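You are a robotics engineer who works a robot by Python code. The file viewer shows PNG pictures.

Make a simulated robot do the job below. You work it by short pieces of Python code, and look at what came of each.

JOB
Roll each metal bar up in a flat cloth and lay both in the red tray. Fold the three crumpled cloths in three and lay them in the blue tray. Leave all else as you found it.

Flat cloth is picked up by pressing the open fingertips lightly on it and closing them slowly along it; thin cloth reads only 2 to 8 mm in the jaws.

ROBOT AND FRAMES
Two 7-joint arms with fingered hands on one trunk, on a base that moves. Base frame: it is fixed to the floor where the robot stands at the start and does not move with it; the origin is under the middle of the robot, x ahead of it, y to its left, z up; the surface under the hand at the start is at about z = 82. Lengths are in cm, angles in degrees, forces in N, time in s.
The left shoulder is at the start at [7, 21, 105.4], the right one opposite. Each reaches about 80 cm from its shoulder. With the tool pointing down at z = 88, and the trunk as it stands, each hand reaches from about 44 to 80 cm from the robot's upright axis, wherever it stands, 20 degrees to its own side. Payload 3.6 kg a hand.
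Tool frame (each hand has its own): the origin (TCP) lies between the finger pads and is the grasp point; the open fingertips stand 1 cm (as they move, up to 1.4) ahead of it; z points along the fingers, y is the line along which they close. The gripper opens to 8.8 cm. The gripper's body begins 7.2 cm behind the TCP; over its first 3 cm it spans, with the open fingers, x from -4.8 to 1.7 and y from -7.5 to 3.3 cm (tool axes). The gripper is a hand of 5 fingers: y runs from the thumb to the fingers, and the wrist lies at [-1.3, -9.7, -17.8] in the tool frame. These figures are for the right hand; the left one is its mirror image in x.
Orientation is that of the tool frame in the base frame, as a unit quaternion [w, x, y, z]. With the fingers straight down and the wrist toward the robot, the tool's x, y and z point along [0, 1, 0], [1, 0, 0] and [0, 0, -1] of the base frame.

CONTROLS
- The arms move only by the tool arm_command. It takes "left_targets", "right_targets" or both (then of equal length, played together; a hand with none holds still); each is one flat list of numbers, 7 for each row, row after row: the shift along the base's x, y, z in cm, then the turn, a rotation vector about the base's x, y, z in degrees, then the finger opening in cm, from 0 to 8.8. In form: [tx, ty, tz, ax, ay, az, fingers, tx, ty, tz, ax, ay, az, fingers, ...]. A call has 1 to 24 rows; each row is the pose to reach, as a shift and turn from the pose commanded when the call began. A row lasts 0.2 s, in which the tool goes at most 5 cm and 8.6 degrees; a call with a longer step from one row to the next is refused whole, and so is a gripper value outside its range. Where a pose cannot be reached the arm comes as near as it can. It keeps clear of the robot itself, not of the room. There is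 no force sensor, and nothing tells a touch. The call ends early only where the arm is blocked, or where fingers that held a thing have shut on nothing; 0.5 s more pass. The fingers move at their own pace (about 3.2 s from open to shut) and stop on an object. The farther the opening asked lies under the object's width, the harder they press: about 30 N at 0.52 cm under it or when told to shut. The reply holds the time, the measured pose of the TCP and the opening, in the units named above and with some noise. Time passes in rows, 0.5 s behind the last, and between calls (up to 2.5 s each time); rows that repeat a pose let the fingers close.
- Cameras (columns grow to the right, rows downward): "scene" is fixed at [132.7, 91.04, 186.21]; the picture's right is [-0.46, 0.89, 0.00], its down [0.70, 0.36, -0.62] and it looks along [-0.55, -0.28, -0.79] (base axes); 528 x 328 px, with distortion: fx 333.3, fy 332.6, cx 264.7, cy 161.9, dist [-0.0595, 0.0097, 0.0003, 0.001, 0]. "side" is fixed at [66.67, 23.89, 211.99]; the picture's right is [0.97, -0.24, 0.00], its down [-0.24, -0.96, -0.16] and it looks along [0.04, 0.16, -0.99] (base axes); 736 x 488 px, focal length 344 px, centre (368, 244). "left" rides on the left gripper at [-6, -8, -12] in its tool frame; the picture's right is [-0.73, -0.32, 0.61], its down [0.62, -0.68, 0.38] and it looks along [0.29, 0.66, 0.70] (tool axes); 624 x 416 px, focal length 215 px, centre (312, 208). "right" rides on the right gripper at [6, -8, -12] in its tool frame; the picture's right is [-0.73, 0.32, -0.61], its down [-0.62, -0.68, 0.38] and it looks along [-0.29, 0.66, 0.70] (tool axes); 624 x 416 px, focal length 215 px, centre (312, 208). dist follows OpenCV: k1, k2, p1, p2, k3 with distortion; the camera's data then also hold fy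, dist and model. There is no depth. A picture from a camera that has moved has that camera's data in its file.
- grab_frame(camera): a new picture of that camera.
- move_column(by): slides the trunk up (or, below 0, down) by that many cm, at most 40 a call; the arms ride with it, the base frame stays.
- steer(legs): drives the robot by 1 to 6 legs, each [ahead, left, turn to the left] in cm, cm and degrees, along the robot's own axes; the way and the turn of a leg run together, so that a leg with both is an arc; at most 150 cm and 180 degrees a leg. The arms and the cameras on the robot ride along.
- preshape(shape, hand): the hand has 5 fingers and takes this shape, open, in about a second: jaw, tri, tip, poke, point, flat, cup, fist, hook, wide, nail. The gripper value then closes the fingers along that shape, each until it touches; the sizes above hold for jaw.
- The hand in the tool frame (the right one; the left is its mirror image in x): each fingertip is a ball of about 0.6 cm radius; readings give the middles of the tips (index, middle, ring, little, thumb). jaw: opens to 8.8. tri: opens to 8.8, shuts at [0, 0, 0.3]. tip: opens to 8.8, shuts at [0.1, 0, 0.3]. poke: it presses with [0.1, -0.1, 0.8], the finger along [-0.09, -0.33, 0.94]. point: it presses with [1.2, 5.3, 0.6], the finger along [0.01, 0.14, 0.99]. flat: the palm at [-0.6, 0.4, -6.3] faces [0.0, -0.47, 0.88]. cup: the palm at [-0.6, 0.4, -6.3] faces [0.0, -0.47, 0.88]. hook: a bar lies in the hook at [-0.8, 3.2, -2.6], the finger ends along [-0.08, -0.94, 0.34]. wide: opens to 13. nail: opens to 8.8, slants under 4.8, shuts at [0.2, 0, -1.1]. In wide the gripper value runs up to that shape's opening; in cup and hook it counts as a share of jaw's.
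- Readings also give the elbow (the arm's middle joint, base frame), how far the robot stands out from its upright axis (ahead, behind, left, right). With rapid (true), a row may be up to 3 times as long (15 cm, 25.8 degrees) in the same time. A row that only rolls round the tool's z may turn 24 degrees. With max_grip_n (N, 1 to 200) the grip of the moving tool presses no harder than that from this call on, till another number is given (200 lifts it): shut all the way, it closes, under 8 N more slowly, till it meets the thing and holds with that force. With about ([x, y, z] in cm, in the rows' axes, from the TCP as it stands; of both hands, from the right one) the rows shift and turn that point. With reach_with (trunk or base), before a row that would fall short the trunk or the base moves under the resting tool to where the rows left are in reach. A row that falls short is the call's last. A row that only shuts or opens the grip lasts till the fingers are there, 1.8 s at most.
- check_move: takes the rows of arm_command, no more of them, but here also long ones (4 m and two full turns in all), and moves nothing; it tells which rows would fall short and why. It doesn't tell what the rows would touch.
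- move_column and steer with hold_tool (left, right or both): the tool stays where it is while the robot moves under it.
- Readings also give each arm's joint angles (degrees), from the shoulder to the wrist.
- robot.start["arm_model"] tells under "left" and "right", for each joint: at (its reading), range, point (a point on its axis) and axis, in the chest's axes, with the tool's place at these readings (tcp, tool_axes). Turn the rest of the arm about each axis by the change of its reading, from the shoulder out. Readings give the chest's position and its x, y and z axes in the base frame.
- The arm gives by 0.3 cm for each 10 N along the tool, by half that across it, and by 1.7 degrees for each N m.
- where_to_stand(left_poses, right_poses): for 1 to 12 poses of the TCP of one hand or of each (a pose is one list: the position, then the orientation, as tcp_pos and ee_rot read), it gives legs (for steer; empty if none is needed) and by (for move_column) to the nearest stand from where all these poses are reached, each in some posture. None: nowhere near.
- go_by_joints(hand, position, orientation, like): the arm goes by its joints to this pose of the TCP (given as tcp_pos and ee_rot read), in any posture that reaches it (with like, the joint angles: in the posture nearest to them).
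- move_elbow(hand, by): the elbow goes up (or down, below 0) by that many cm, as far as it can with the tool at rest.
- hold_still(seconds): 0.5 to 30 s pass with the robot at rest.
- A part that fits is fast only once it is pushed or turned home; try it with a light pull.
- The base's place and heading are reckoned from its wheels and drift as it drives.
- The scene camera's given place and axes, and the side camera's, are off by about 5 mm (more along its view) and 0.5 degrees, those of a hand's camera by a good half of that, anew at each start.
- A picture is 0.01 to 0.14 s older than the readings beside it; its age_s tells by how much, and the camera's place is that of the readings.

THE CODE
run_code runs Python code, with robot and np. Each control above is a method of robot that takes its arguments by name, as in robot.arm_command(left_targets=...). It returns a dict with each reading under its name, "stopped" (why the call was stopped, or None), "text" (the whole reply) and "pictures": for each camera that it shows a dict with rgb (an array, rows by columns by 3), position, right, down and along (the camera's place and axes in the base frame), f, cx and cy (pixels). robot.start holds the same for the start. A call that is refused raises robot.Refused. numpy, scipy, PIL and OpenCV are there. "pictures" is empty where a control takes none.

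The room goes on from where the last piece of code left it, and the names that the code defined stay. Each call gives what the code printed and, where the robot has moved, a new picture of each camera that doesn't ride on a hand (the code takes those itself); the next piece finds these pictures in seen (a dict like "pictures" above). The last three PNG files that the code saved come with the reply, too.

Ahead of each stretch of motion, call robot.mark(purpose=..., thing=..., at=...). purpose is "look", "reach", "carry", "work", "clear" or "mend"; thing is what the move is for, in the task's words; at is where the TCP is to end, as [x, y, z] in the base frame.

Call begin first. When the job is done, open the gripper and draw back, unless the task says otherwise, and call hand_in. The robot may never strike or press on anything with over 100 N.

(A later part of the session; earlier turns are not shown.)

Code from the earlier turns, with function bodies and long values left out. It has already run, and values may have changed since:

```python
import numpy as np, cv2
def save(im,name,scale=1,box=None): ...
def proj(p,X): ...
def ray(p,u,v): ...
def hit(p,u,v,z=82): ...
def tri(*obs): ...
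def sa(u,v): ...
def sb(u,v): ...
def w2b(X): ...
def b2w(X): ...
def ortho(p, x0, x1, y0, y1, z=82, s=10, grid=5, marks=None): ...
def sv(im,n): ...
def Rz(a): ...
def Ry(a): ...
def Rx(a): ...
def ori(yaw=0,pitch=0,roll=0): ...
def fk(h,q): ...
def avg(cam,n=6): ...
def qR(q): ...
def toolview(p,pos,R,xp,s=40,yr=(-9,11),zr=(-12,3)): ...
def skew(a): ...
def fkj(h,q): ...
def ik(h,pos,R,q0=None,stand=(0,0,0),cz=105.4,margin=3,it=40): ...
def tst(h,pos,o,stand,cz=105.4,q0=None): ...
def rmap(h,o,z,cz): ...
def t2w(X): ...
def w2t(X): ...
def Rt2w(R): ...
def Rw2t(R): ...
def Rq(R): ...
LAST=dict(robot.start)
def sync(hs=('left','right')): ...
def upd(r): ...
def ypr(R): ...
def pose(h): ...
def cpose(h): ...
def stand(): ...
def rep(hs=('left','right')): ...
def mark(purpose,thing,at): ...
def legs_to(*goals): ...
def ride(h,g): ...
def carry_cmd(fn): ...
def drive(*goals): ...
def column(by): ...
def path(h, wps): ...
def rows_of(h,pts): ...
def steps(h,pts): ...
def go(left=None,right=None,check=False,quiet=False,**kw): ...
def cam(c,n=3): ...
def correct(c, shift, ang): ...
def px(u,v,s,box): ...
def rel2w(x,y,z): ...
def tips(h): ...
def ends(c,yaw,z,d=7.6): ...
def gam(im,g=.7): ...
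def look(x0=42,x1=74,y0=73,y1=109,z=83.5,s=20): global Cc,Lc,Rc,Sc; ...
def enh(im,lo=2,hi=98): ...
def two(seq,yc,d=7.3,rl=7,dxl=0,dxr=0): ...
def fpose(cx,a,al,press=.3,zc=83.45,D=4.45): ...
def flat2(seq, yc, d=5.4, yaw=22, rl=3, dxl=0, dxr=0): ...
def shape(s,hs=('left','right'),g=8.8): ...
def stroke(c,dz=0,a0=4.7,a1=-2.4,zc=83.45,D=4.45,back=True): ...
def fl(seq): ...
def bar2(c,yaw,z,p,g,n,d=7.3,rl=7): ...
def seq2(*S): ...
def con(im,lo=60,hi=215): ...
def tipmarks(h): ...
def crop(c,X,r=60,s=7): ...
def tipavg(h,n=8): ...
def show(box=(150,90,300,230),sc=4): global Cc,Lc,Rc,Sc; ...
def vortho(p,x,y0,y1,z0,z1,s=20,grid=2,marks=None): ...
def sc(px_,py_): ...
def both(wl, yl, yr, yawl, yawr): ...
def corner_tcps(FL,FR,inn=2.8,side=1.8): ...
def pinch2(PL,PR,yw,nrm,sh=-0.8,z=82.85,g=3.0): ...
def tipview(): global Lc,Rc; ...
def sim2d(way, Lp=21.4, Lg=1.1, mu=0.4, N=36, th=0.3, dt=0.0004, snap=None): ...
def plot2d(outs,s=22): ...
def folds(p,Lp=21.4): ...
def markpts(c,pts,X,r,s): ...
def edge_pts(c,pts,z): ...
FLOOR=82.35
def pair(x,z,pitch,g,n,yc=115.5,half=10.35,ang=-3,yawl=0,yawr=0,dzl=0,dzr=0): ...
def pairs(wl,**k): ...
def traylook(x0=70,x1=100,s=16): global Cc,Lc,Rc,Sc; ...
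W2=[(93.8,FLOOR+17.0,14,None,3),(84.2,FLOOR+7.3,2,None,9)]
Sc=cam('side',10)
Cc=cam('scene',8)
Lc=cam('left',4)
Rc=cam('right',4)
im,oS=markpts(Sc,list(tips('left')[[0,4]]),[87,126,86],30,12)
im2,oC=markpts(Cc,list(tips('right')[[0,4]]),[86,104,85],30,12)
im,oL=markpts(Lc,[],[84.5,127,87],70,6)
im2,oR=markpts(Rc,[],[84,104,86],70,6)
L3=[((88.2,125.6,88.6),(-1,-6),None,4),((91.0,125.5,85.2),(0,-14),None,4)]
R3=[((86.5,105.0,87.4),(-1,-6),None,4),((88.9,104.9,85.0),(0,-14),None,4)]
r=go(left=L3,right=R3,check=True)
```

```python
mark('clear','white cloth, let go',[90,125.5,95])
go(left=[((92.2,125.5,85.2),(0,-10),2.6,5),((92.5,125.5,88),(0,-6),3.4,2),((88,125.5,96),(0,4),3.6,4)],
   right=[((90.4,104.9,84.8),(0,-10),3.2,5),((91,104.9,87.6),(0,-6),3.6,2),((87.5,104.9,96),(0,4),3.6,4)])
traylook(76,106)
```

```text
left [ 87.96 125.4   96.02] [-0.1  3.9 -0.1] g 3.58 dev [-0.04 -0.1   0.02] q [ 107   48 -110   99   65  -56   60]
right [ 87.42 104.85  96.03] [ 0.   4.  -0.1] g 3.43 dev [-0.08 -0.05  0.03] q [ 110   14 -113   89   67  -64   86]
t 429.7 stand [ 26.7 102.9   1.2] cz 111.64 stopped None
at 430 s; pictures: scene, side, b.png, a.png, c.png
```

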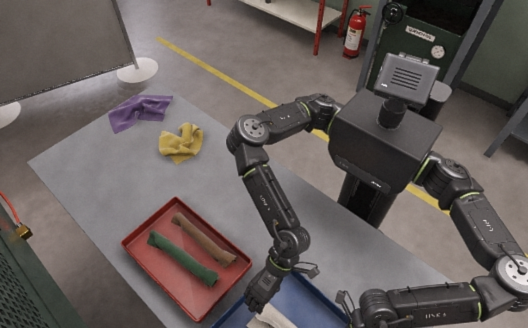

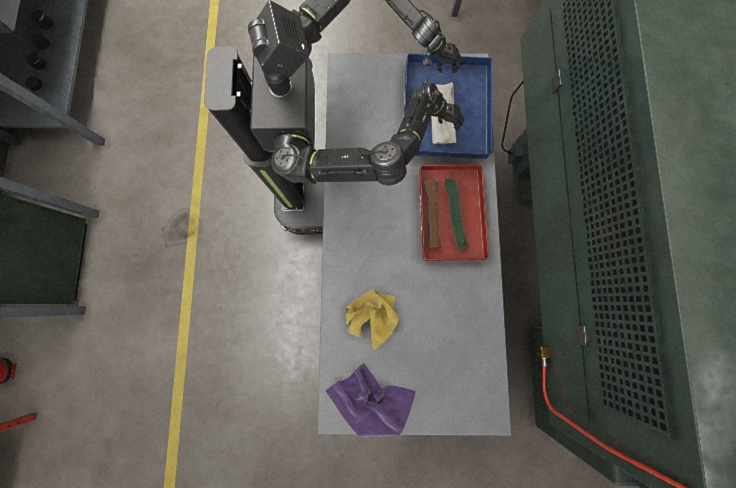

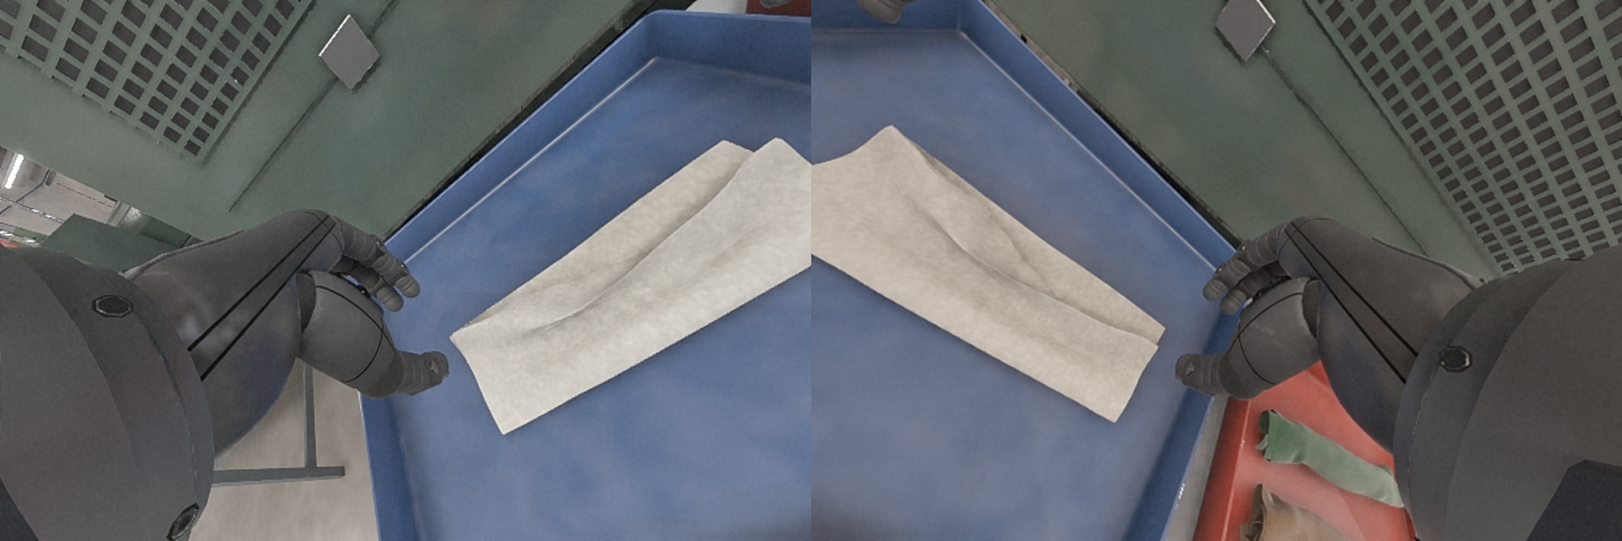

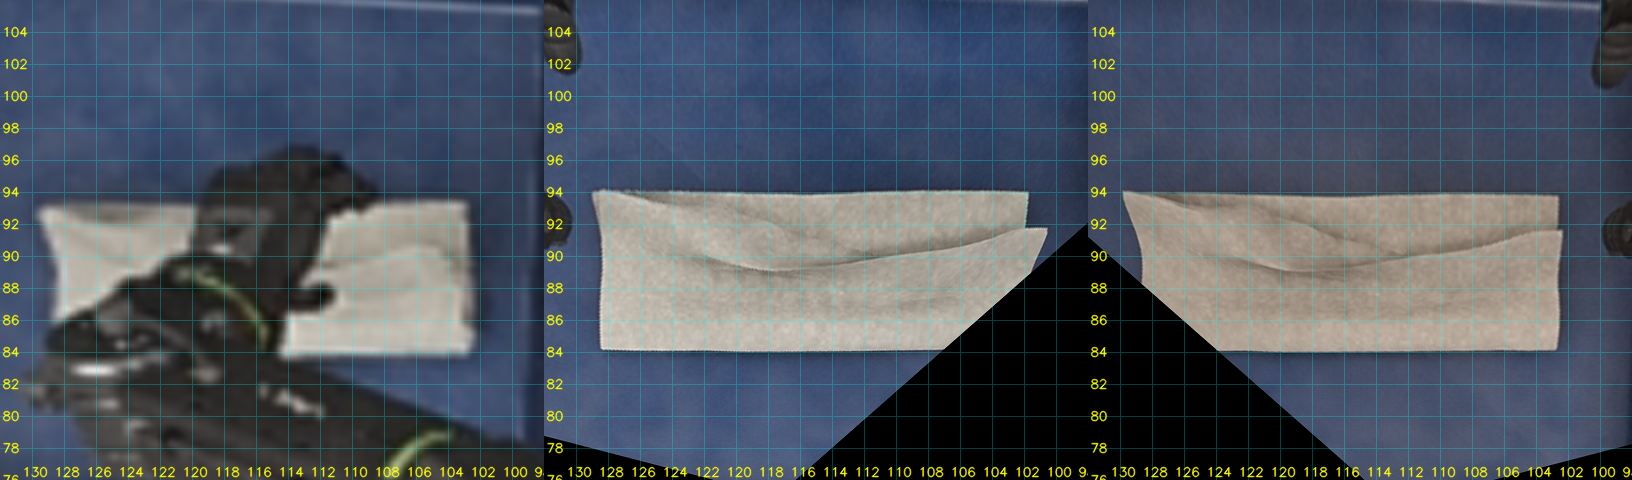

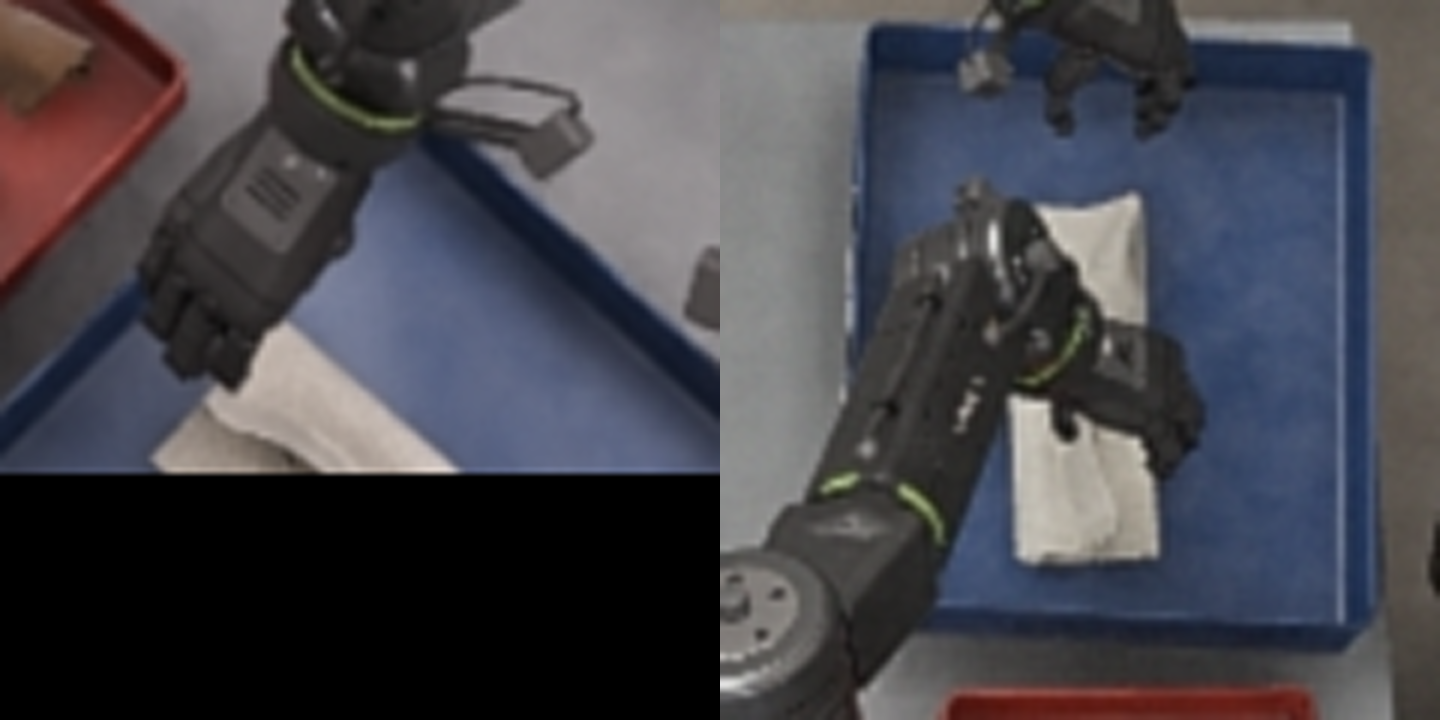

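```python
Sc=cam('side',12);Cc=cam('scene',12);Lc=cam('left',5);Rc=cam('right',5)
im,oS=markpts(Sc,[],[89,106,84],20,18);im2,oC=markpts(Cc,[],[89,104,84],20,18)
def st(im,lo=90,hi=230): return np.clip((im.astype(float)-lo)*255/(hi-lo),0,255).astype(np.uint8)
sv(np.hstack([st(im,60,215),st(im2,60,215)]),'c.png')
im,oL=markpts(Lc,[],[89.5,109,84],70,6);im2,oR=markpts(Rc,[],[89.5,110,84],70,6)
sv(np.hstack([st(im,110,220),st(im2,110,220)]),'b.png');print(oS,oC,oL,oR)
```

```text
(np.float64(425.0), np.float64(113.0)) (np.float64(239.0), np.float64(295.0)) (np.float64(456.0), np.float64(103.0)) (np.float64(139.0), np.float64(171.0))
at 430 s; pictures: c.png, b.png
```

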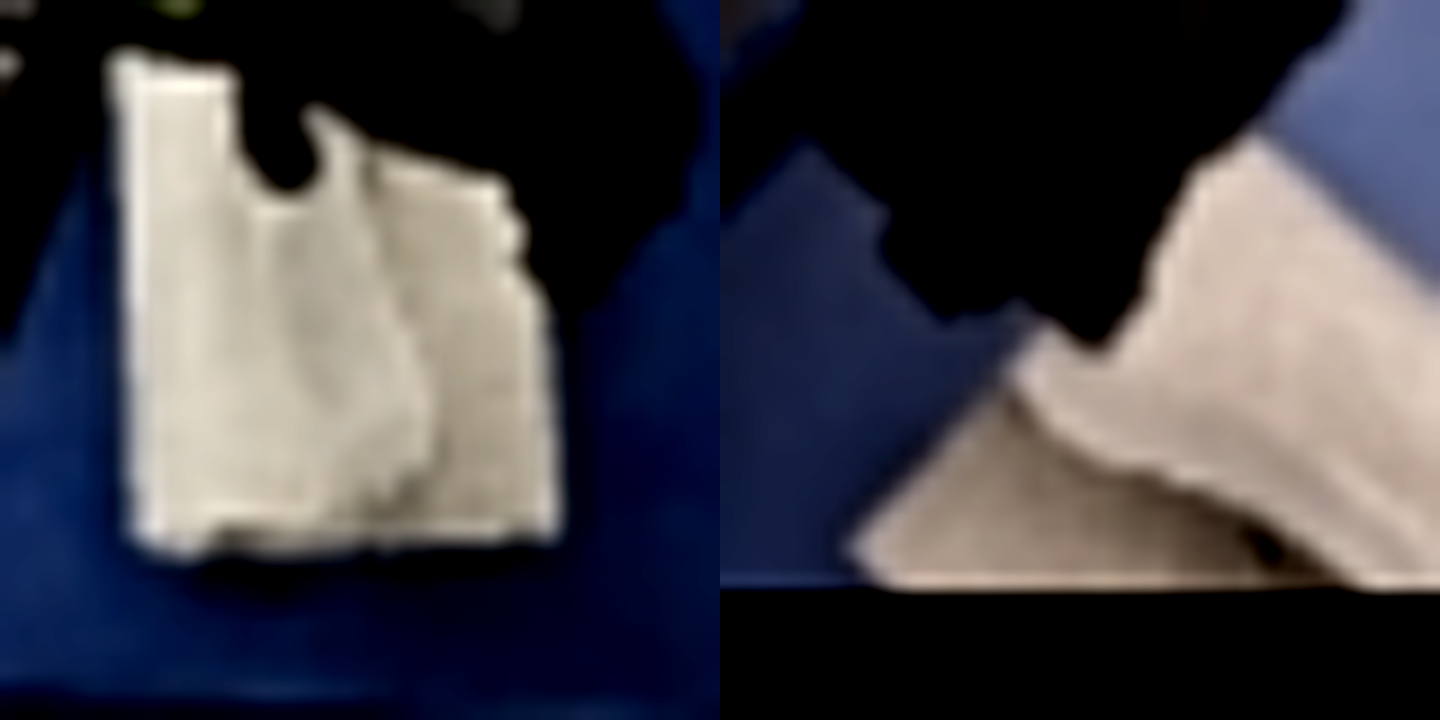

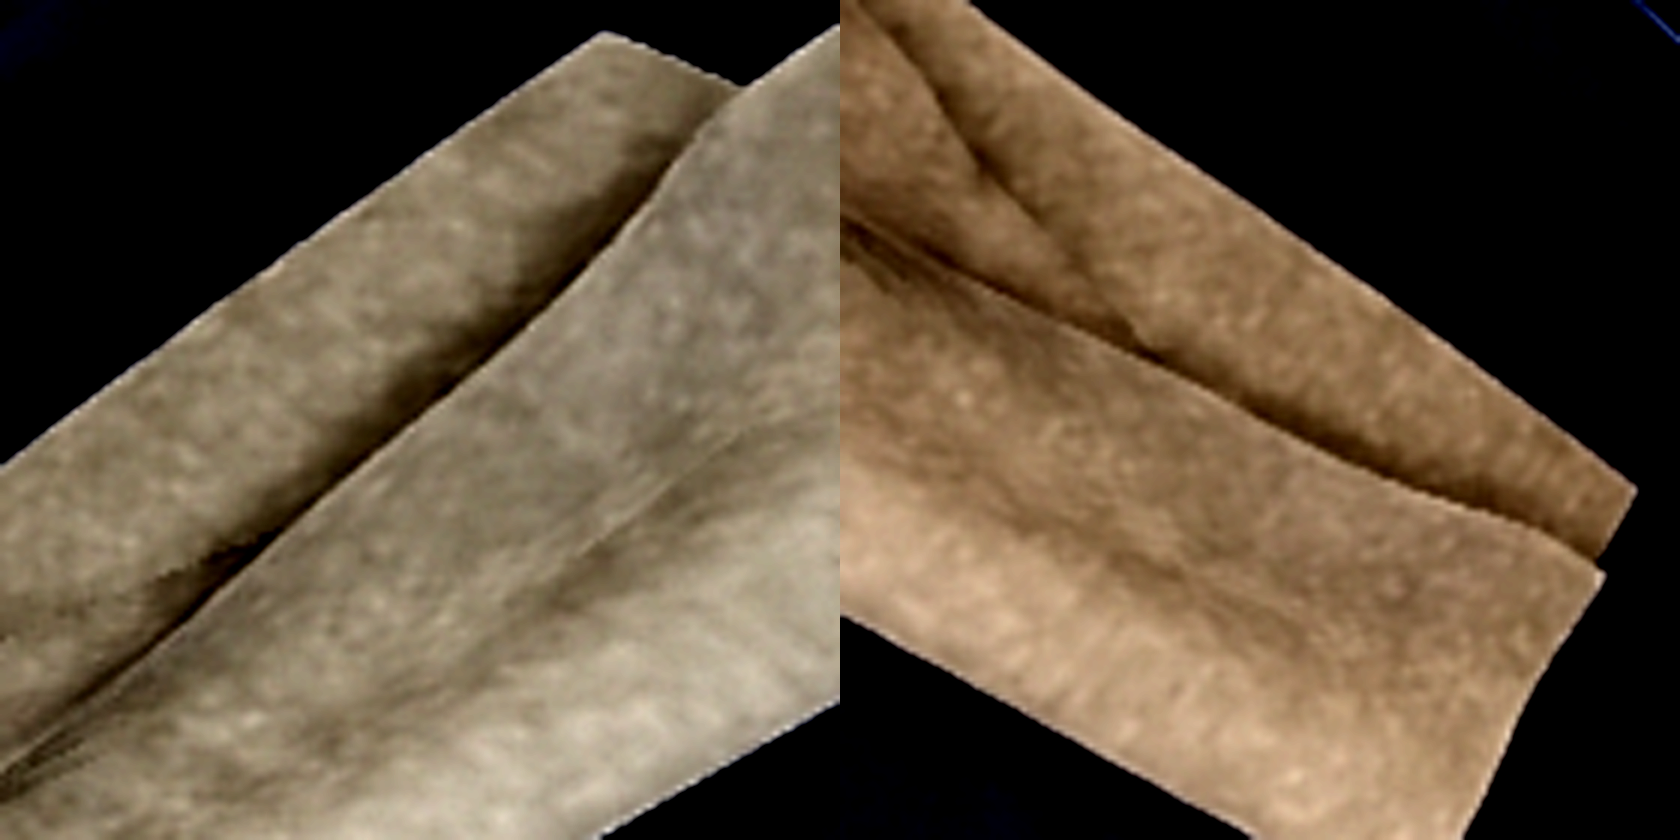

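```python
mark('mend','white cloth, bring out the tucked hem',[91.3,105,86])
go(right=[((88.8,105.2,88),(3,4),3.3,3),((88.8,105.2,85.0),None,None,3),((88.8,105.2,85.0),None,0,7),(None,None,0,1)],max_grip_n=9)
print(LAST['right_fingertips'])
traylook(76,106)
```

```text
left [ 87.93 125.39  96.05] [-0.1  3.9 -0.1] g 3.58 dev [-0.07 -0.11  0.05] q [ 107   48 -110   99   65  -56   60]
right [ 88.69 105.12  85.04] [ 3.   4.2 -0. ] g 0.0 dev [-0.11 -0.08  0.04] q [  96   12 -116   82   54  -57   89]
t 435.2 stand [ 26.7 102.9   1.2] cz 111.69 stopped None
[[0.53, 0.42, 0.43], [-0.96, 0.3, 0.43], [-2.33, -0.14, 0.06], [-3.56, 0.02, -1.02], [0.08, -0.71, 0.41]]
at 435 s; pictures: scene, side, b.png, a.png, c.png
```

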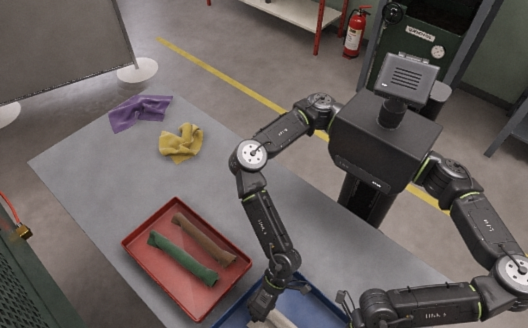

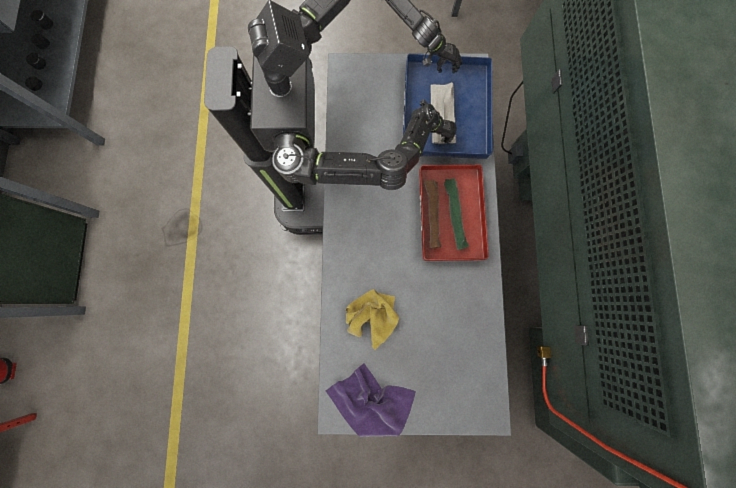

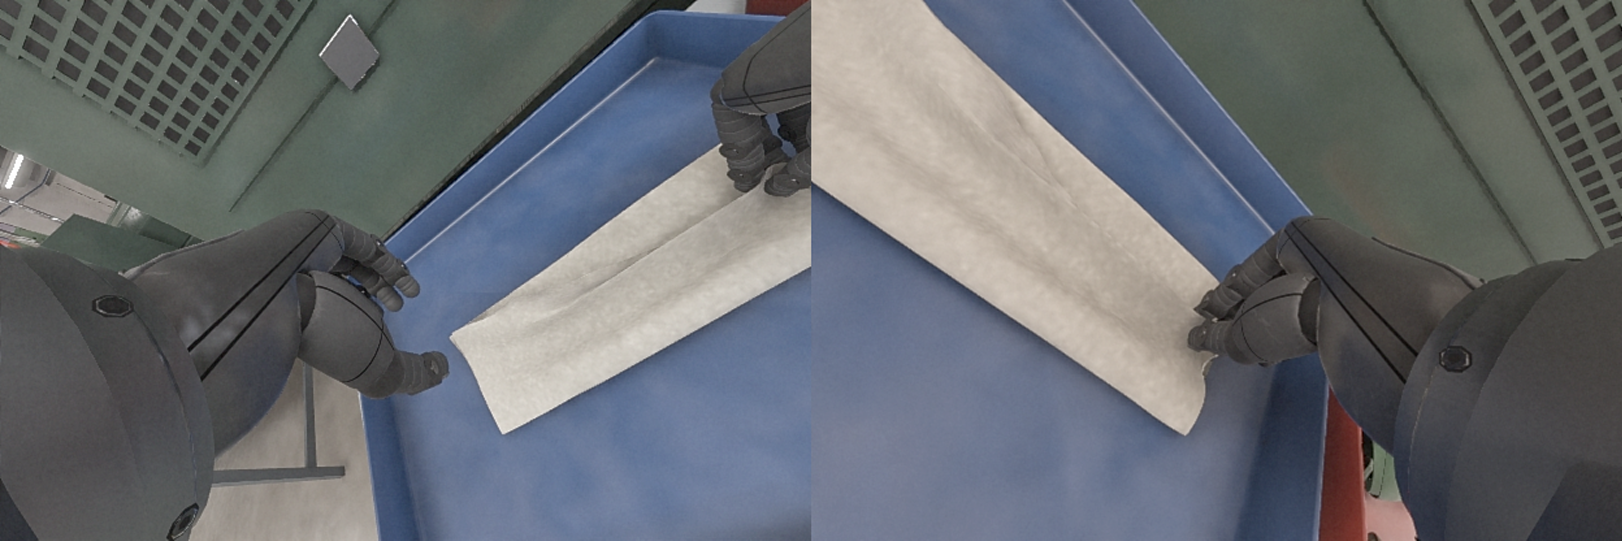

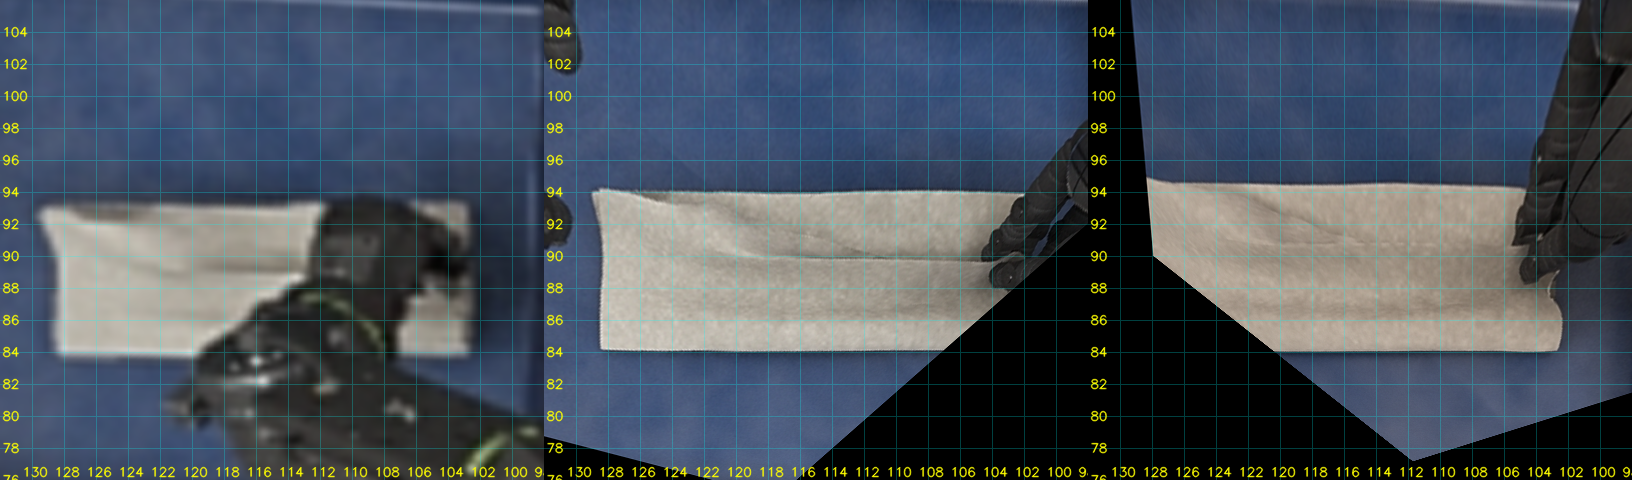

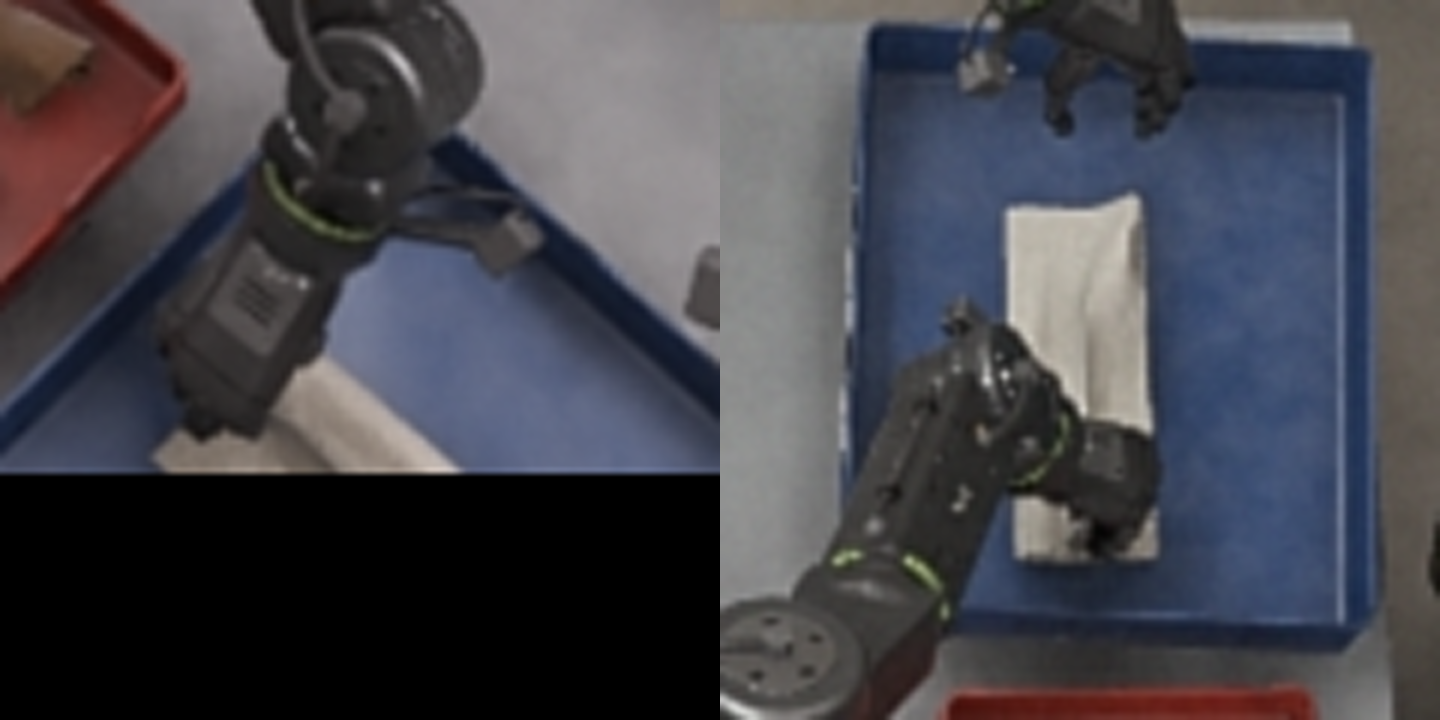

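```python
Sc=cam('side',12);Cc=cam('scene',12);Lc=cam('left',5);Rc=cam('right',5)
im,oS=markpts(Sc,[],[89,112,84],30,12);im2,oC=markpts(Cc,[],[89,104,84],20,18)
sv(np.hstack([st(im,60,215),st(im2,60,215)]),'c.png')
im,oL=markpts(Lc,[],[89.5,109,84],70,6);im2,oR=markpts(Rc,[],[89,107,84],70,6)
sv(np.hstack([st(im,40,220),st(im2,40,220)]),'b.png');print(oS,oC,oL,oR)
sv(np.hstack([st(ortho(c,82,96,100,130,z=84,s=28,grid=2),110,225) for c in(Lc,Rc)]),'a.png')
```

```text
(np.float64(415.0), np.float64(89.0)) (np.float64(239.0), np.float64(295.0)) (np.float64(456.0), np.float64(103.0)) (np.float64(211.0), np.float64(164.0))
at 435 s; pictures: c.png, b.png, a.png
```

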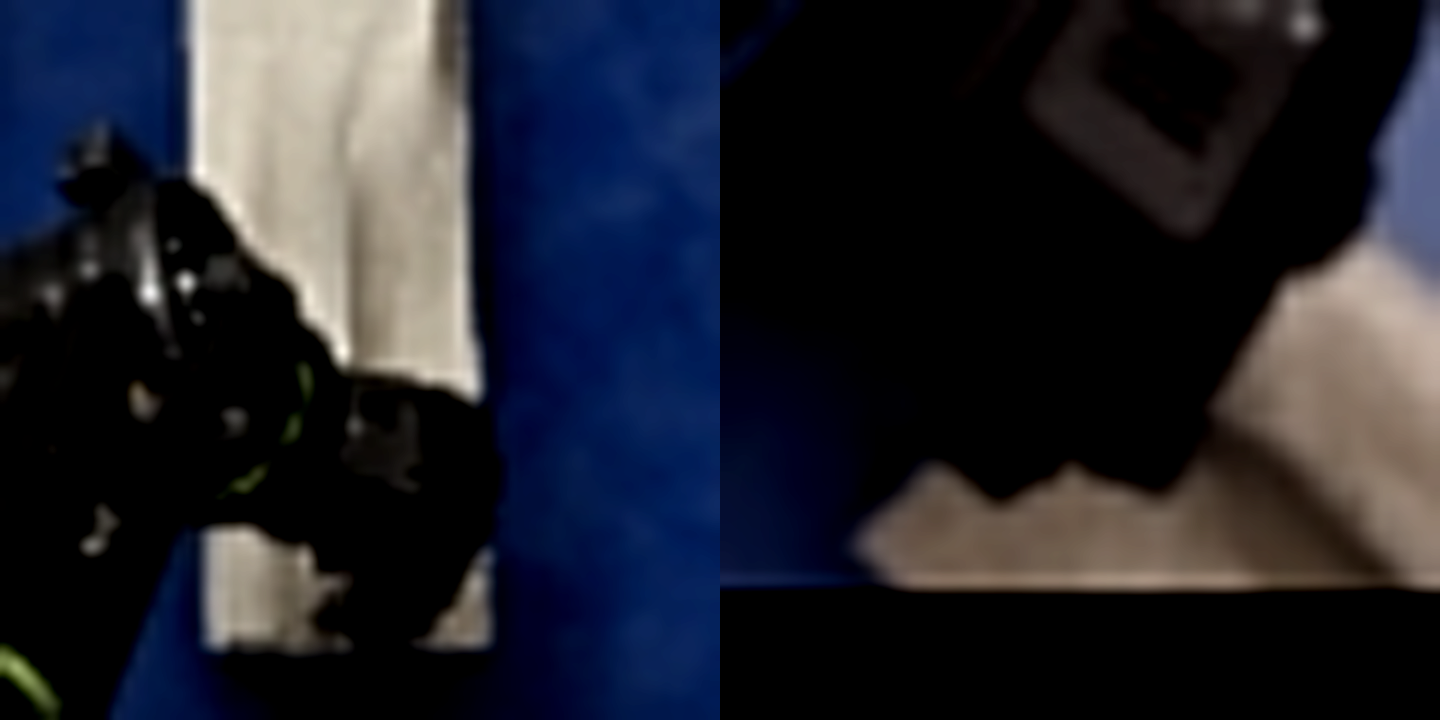

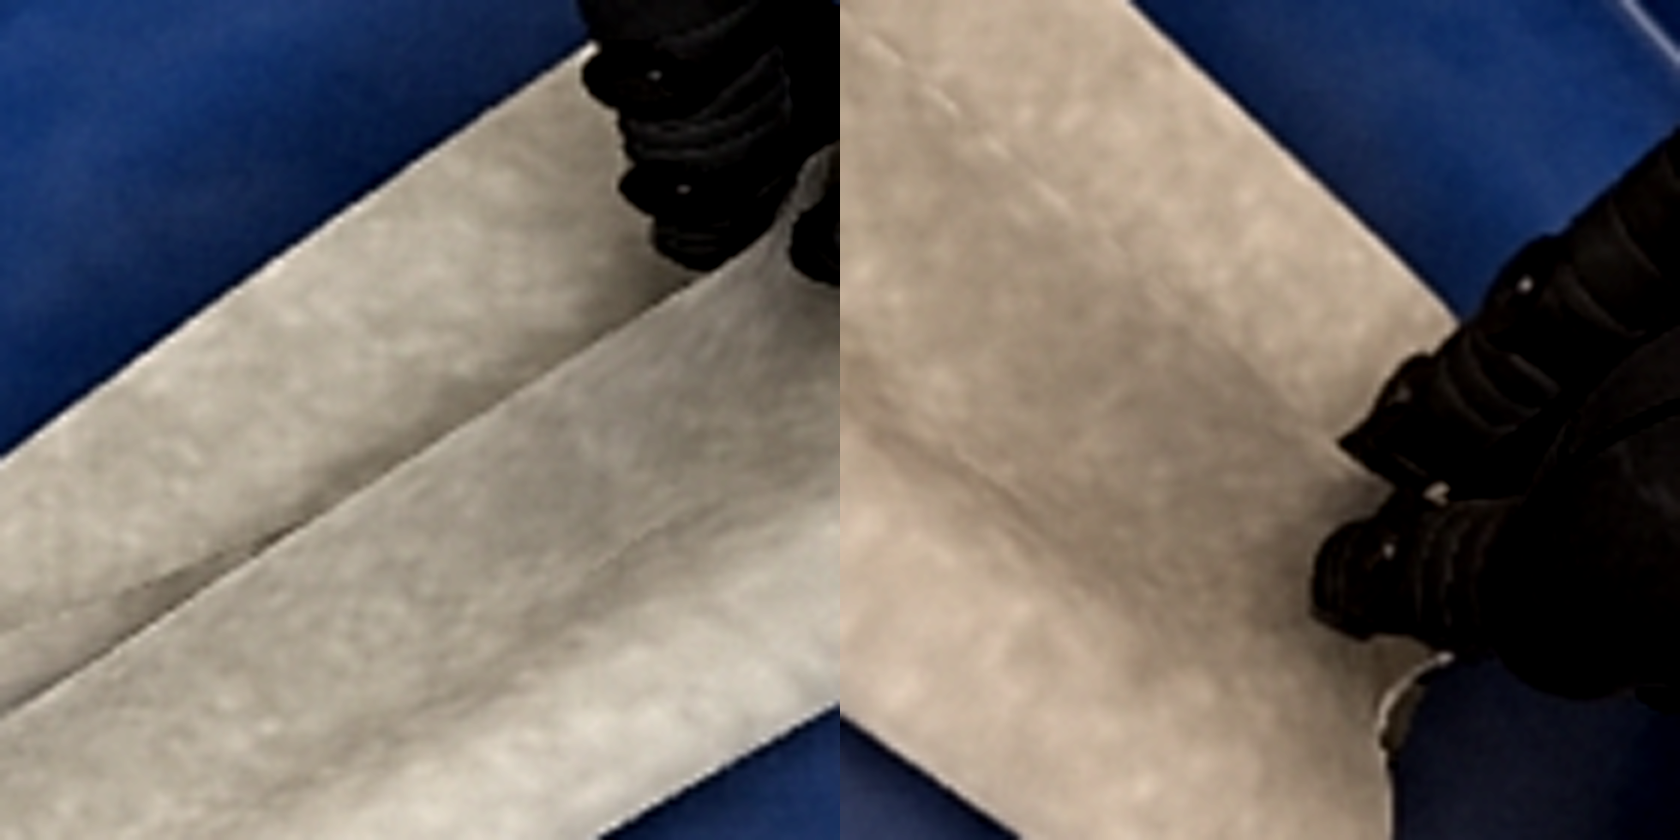

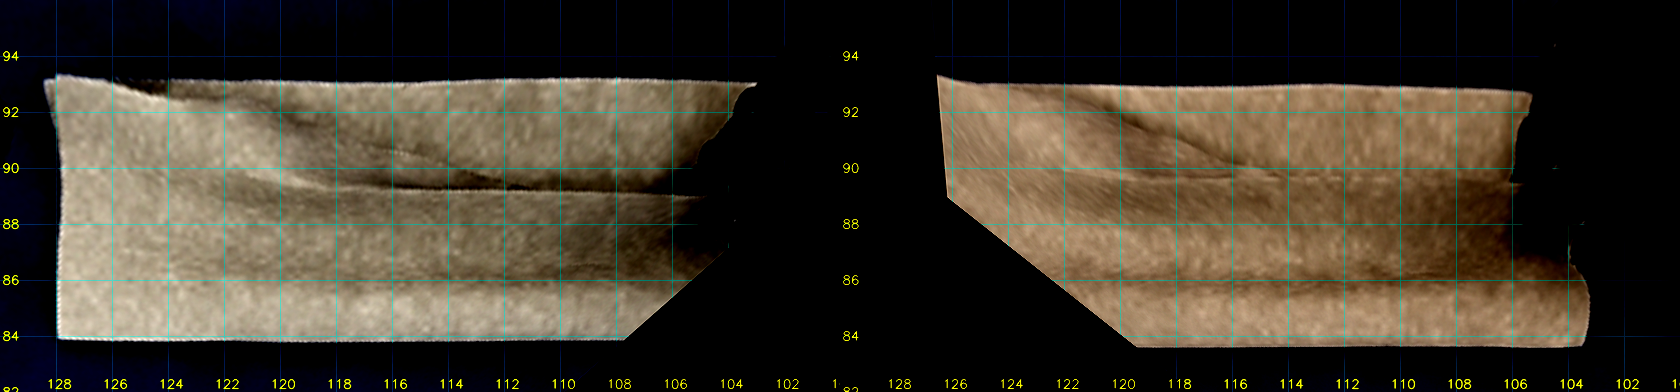

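```python
go(right=[((88.4,105.1,87.2),(3,16),None,4),((90.6,105.0,87.0),(3,33),None,5)])
print(LAST['right_fingertips'])
traylook(76,106)
im,oL=markpts(Lc,[],[89.5,108,85],70,6);im2,oR=markpts(Sc,[],[90,106,84],28,15)
sv(np.hstack([st(im,40,220),st(im2,40,220)]),'b.png')
```

```text
left [ 87.93 125.39  96.05] [-0.1  3.9 -0.1] g 3.58 dev [-0.07 -0.11  0.05] q [ 107   48 -110   99   65  -56   60]
right [ 90.48 104.9   87.04] [ 2.9 33.1 -0.3] g 0.0 dev [-0.12 -0.1   0.04] q [  93   13 -121   92   13  -69  116]
t 437.5 stand [ 26.7 102.9   1.2] cz 111.65 stopped None
[[0.53, 0.42, 0.43], [-0.92, 0.36, 0.46], [-2.33, -0.14, 0.06], [-3.56, 0.02, -1.02], [0.08, -0.71, 0.41]]
at 440 s; pictures: scene, side, a.png, c.png, b.png
```

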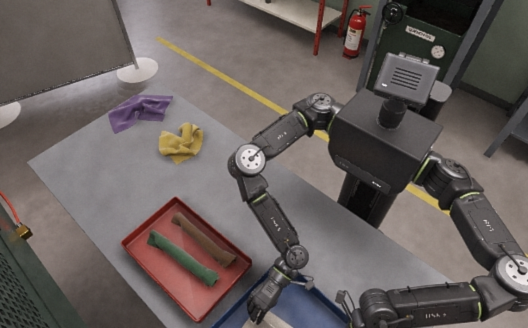

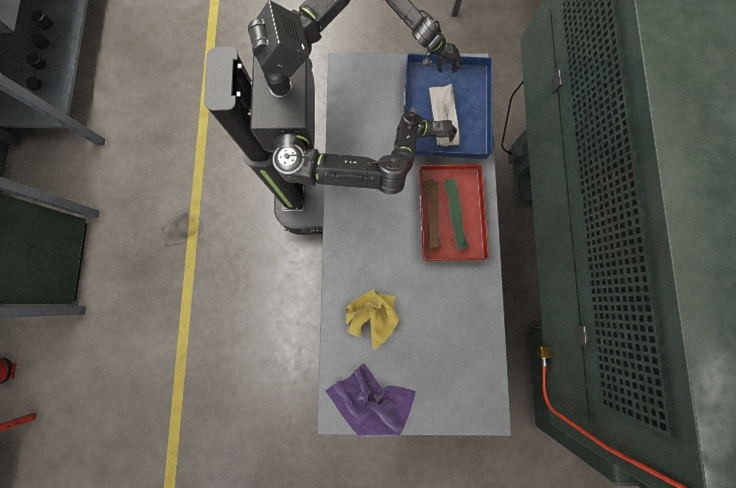

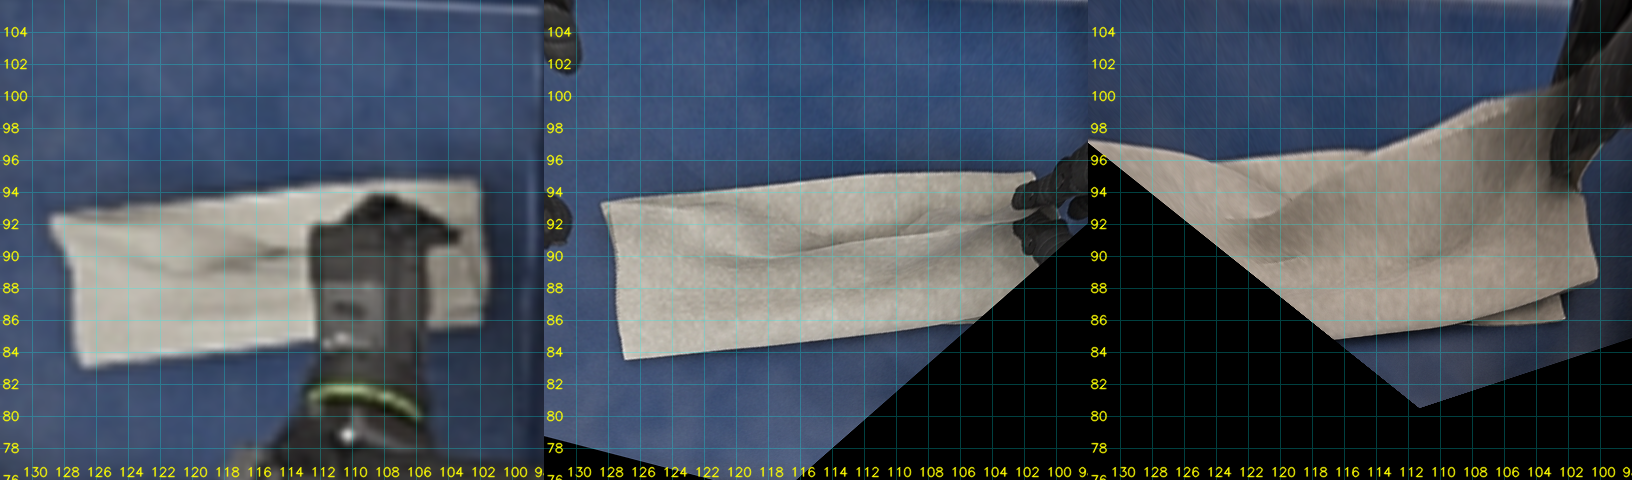

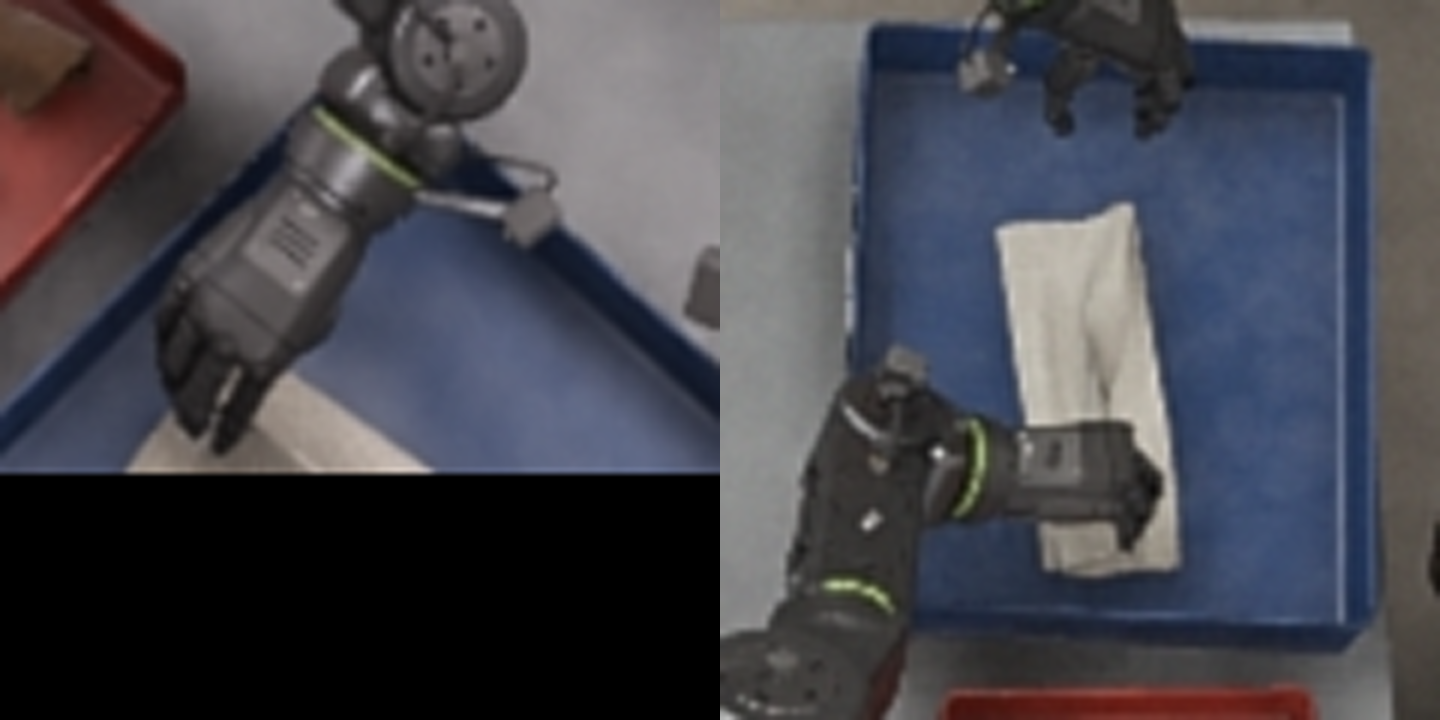

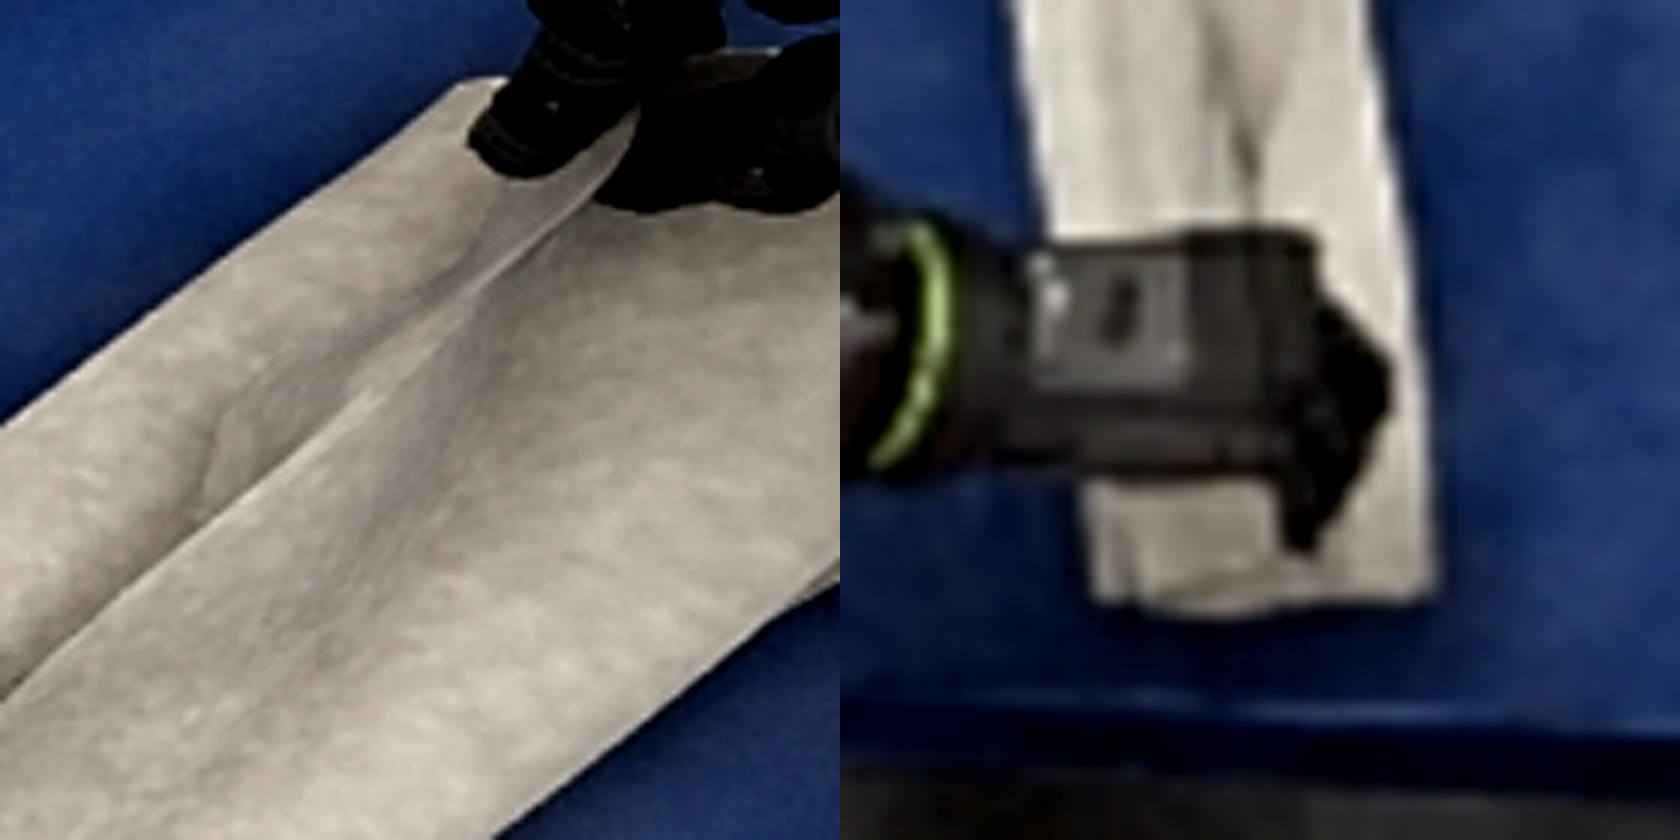

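```python
go(right=[((90.4,105.2,85.8),(3,35),None,2),((88.8,105.4,85.0),(2,35),None,4),((90.0,105.4,86.1),None,3.0,6),((88.5,105.4,94),(0,15),3.4,4)])
traylook(76,106)
im,oL=markpts(Lc,[],[89.5,109,84],70,6);im2,oR=markpts(Rc,[],[89.5,110,84],70,6)
sv(np.hstack([st(im,110,220),st(im2,110,220)]),'b.png')
```

```text
left [ 87.93 125.39  96.05] [-0.1  3.9 -0.1] g 3.58 dev [-0.07 -0.11  0.05] q [ 107   48 -110   99   65  -56   60]
right [ 88.45 105.27  94.04] [-0.2 15.  -0.1] g 3.35 dev [-0.05 -0.13  0.04] q [ 101   15 -109   93   45  -69   95]
t 445.4 stand [ 26.7 102.9   1.2] cz 111.65 stopped None
at 445 s; pictures: scene, side, a.png, c.png, b.png
```

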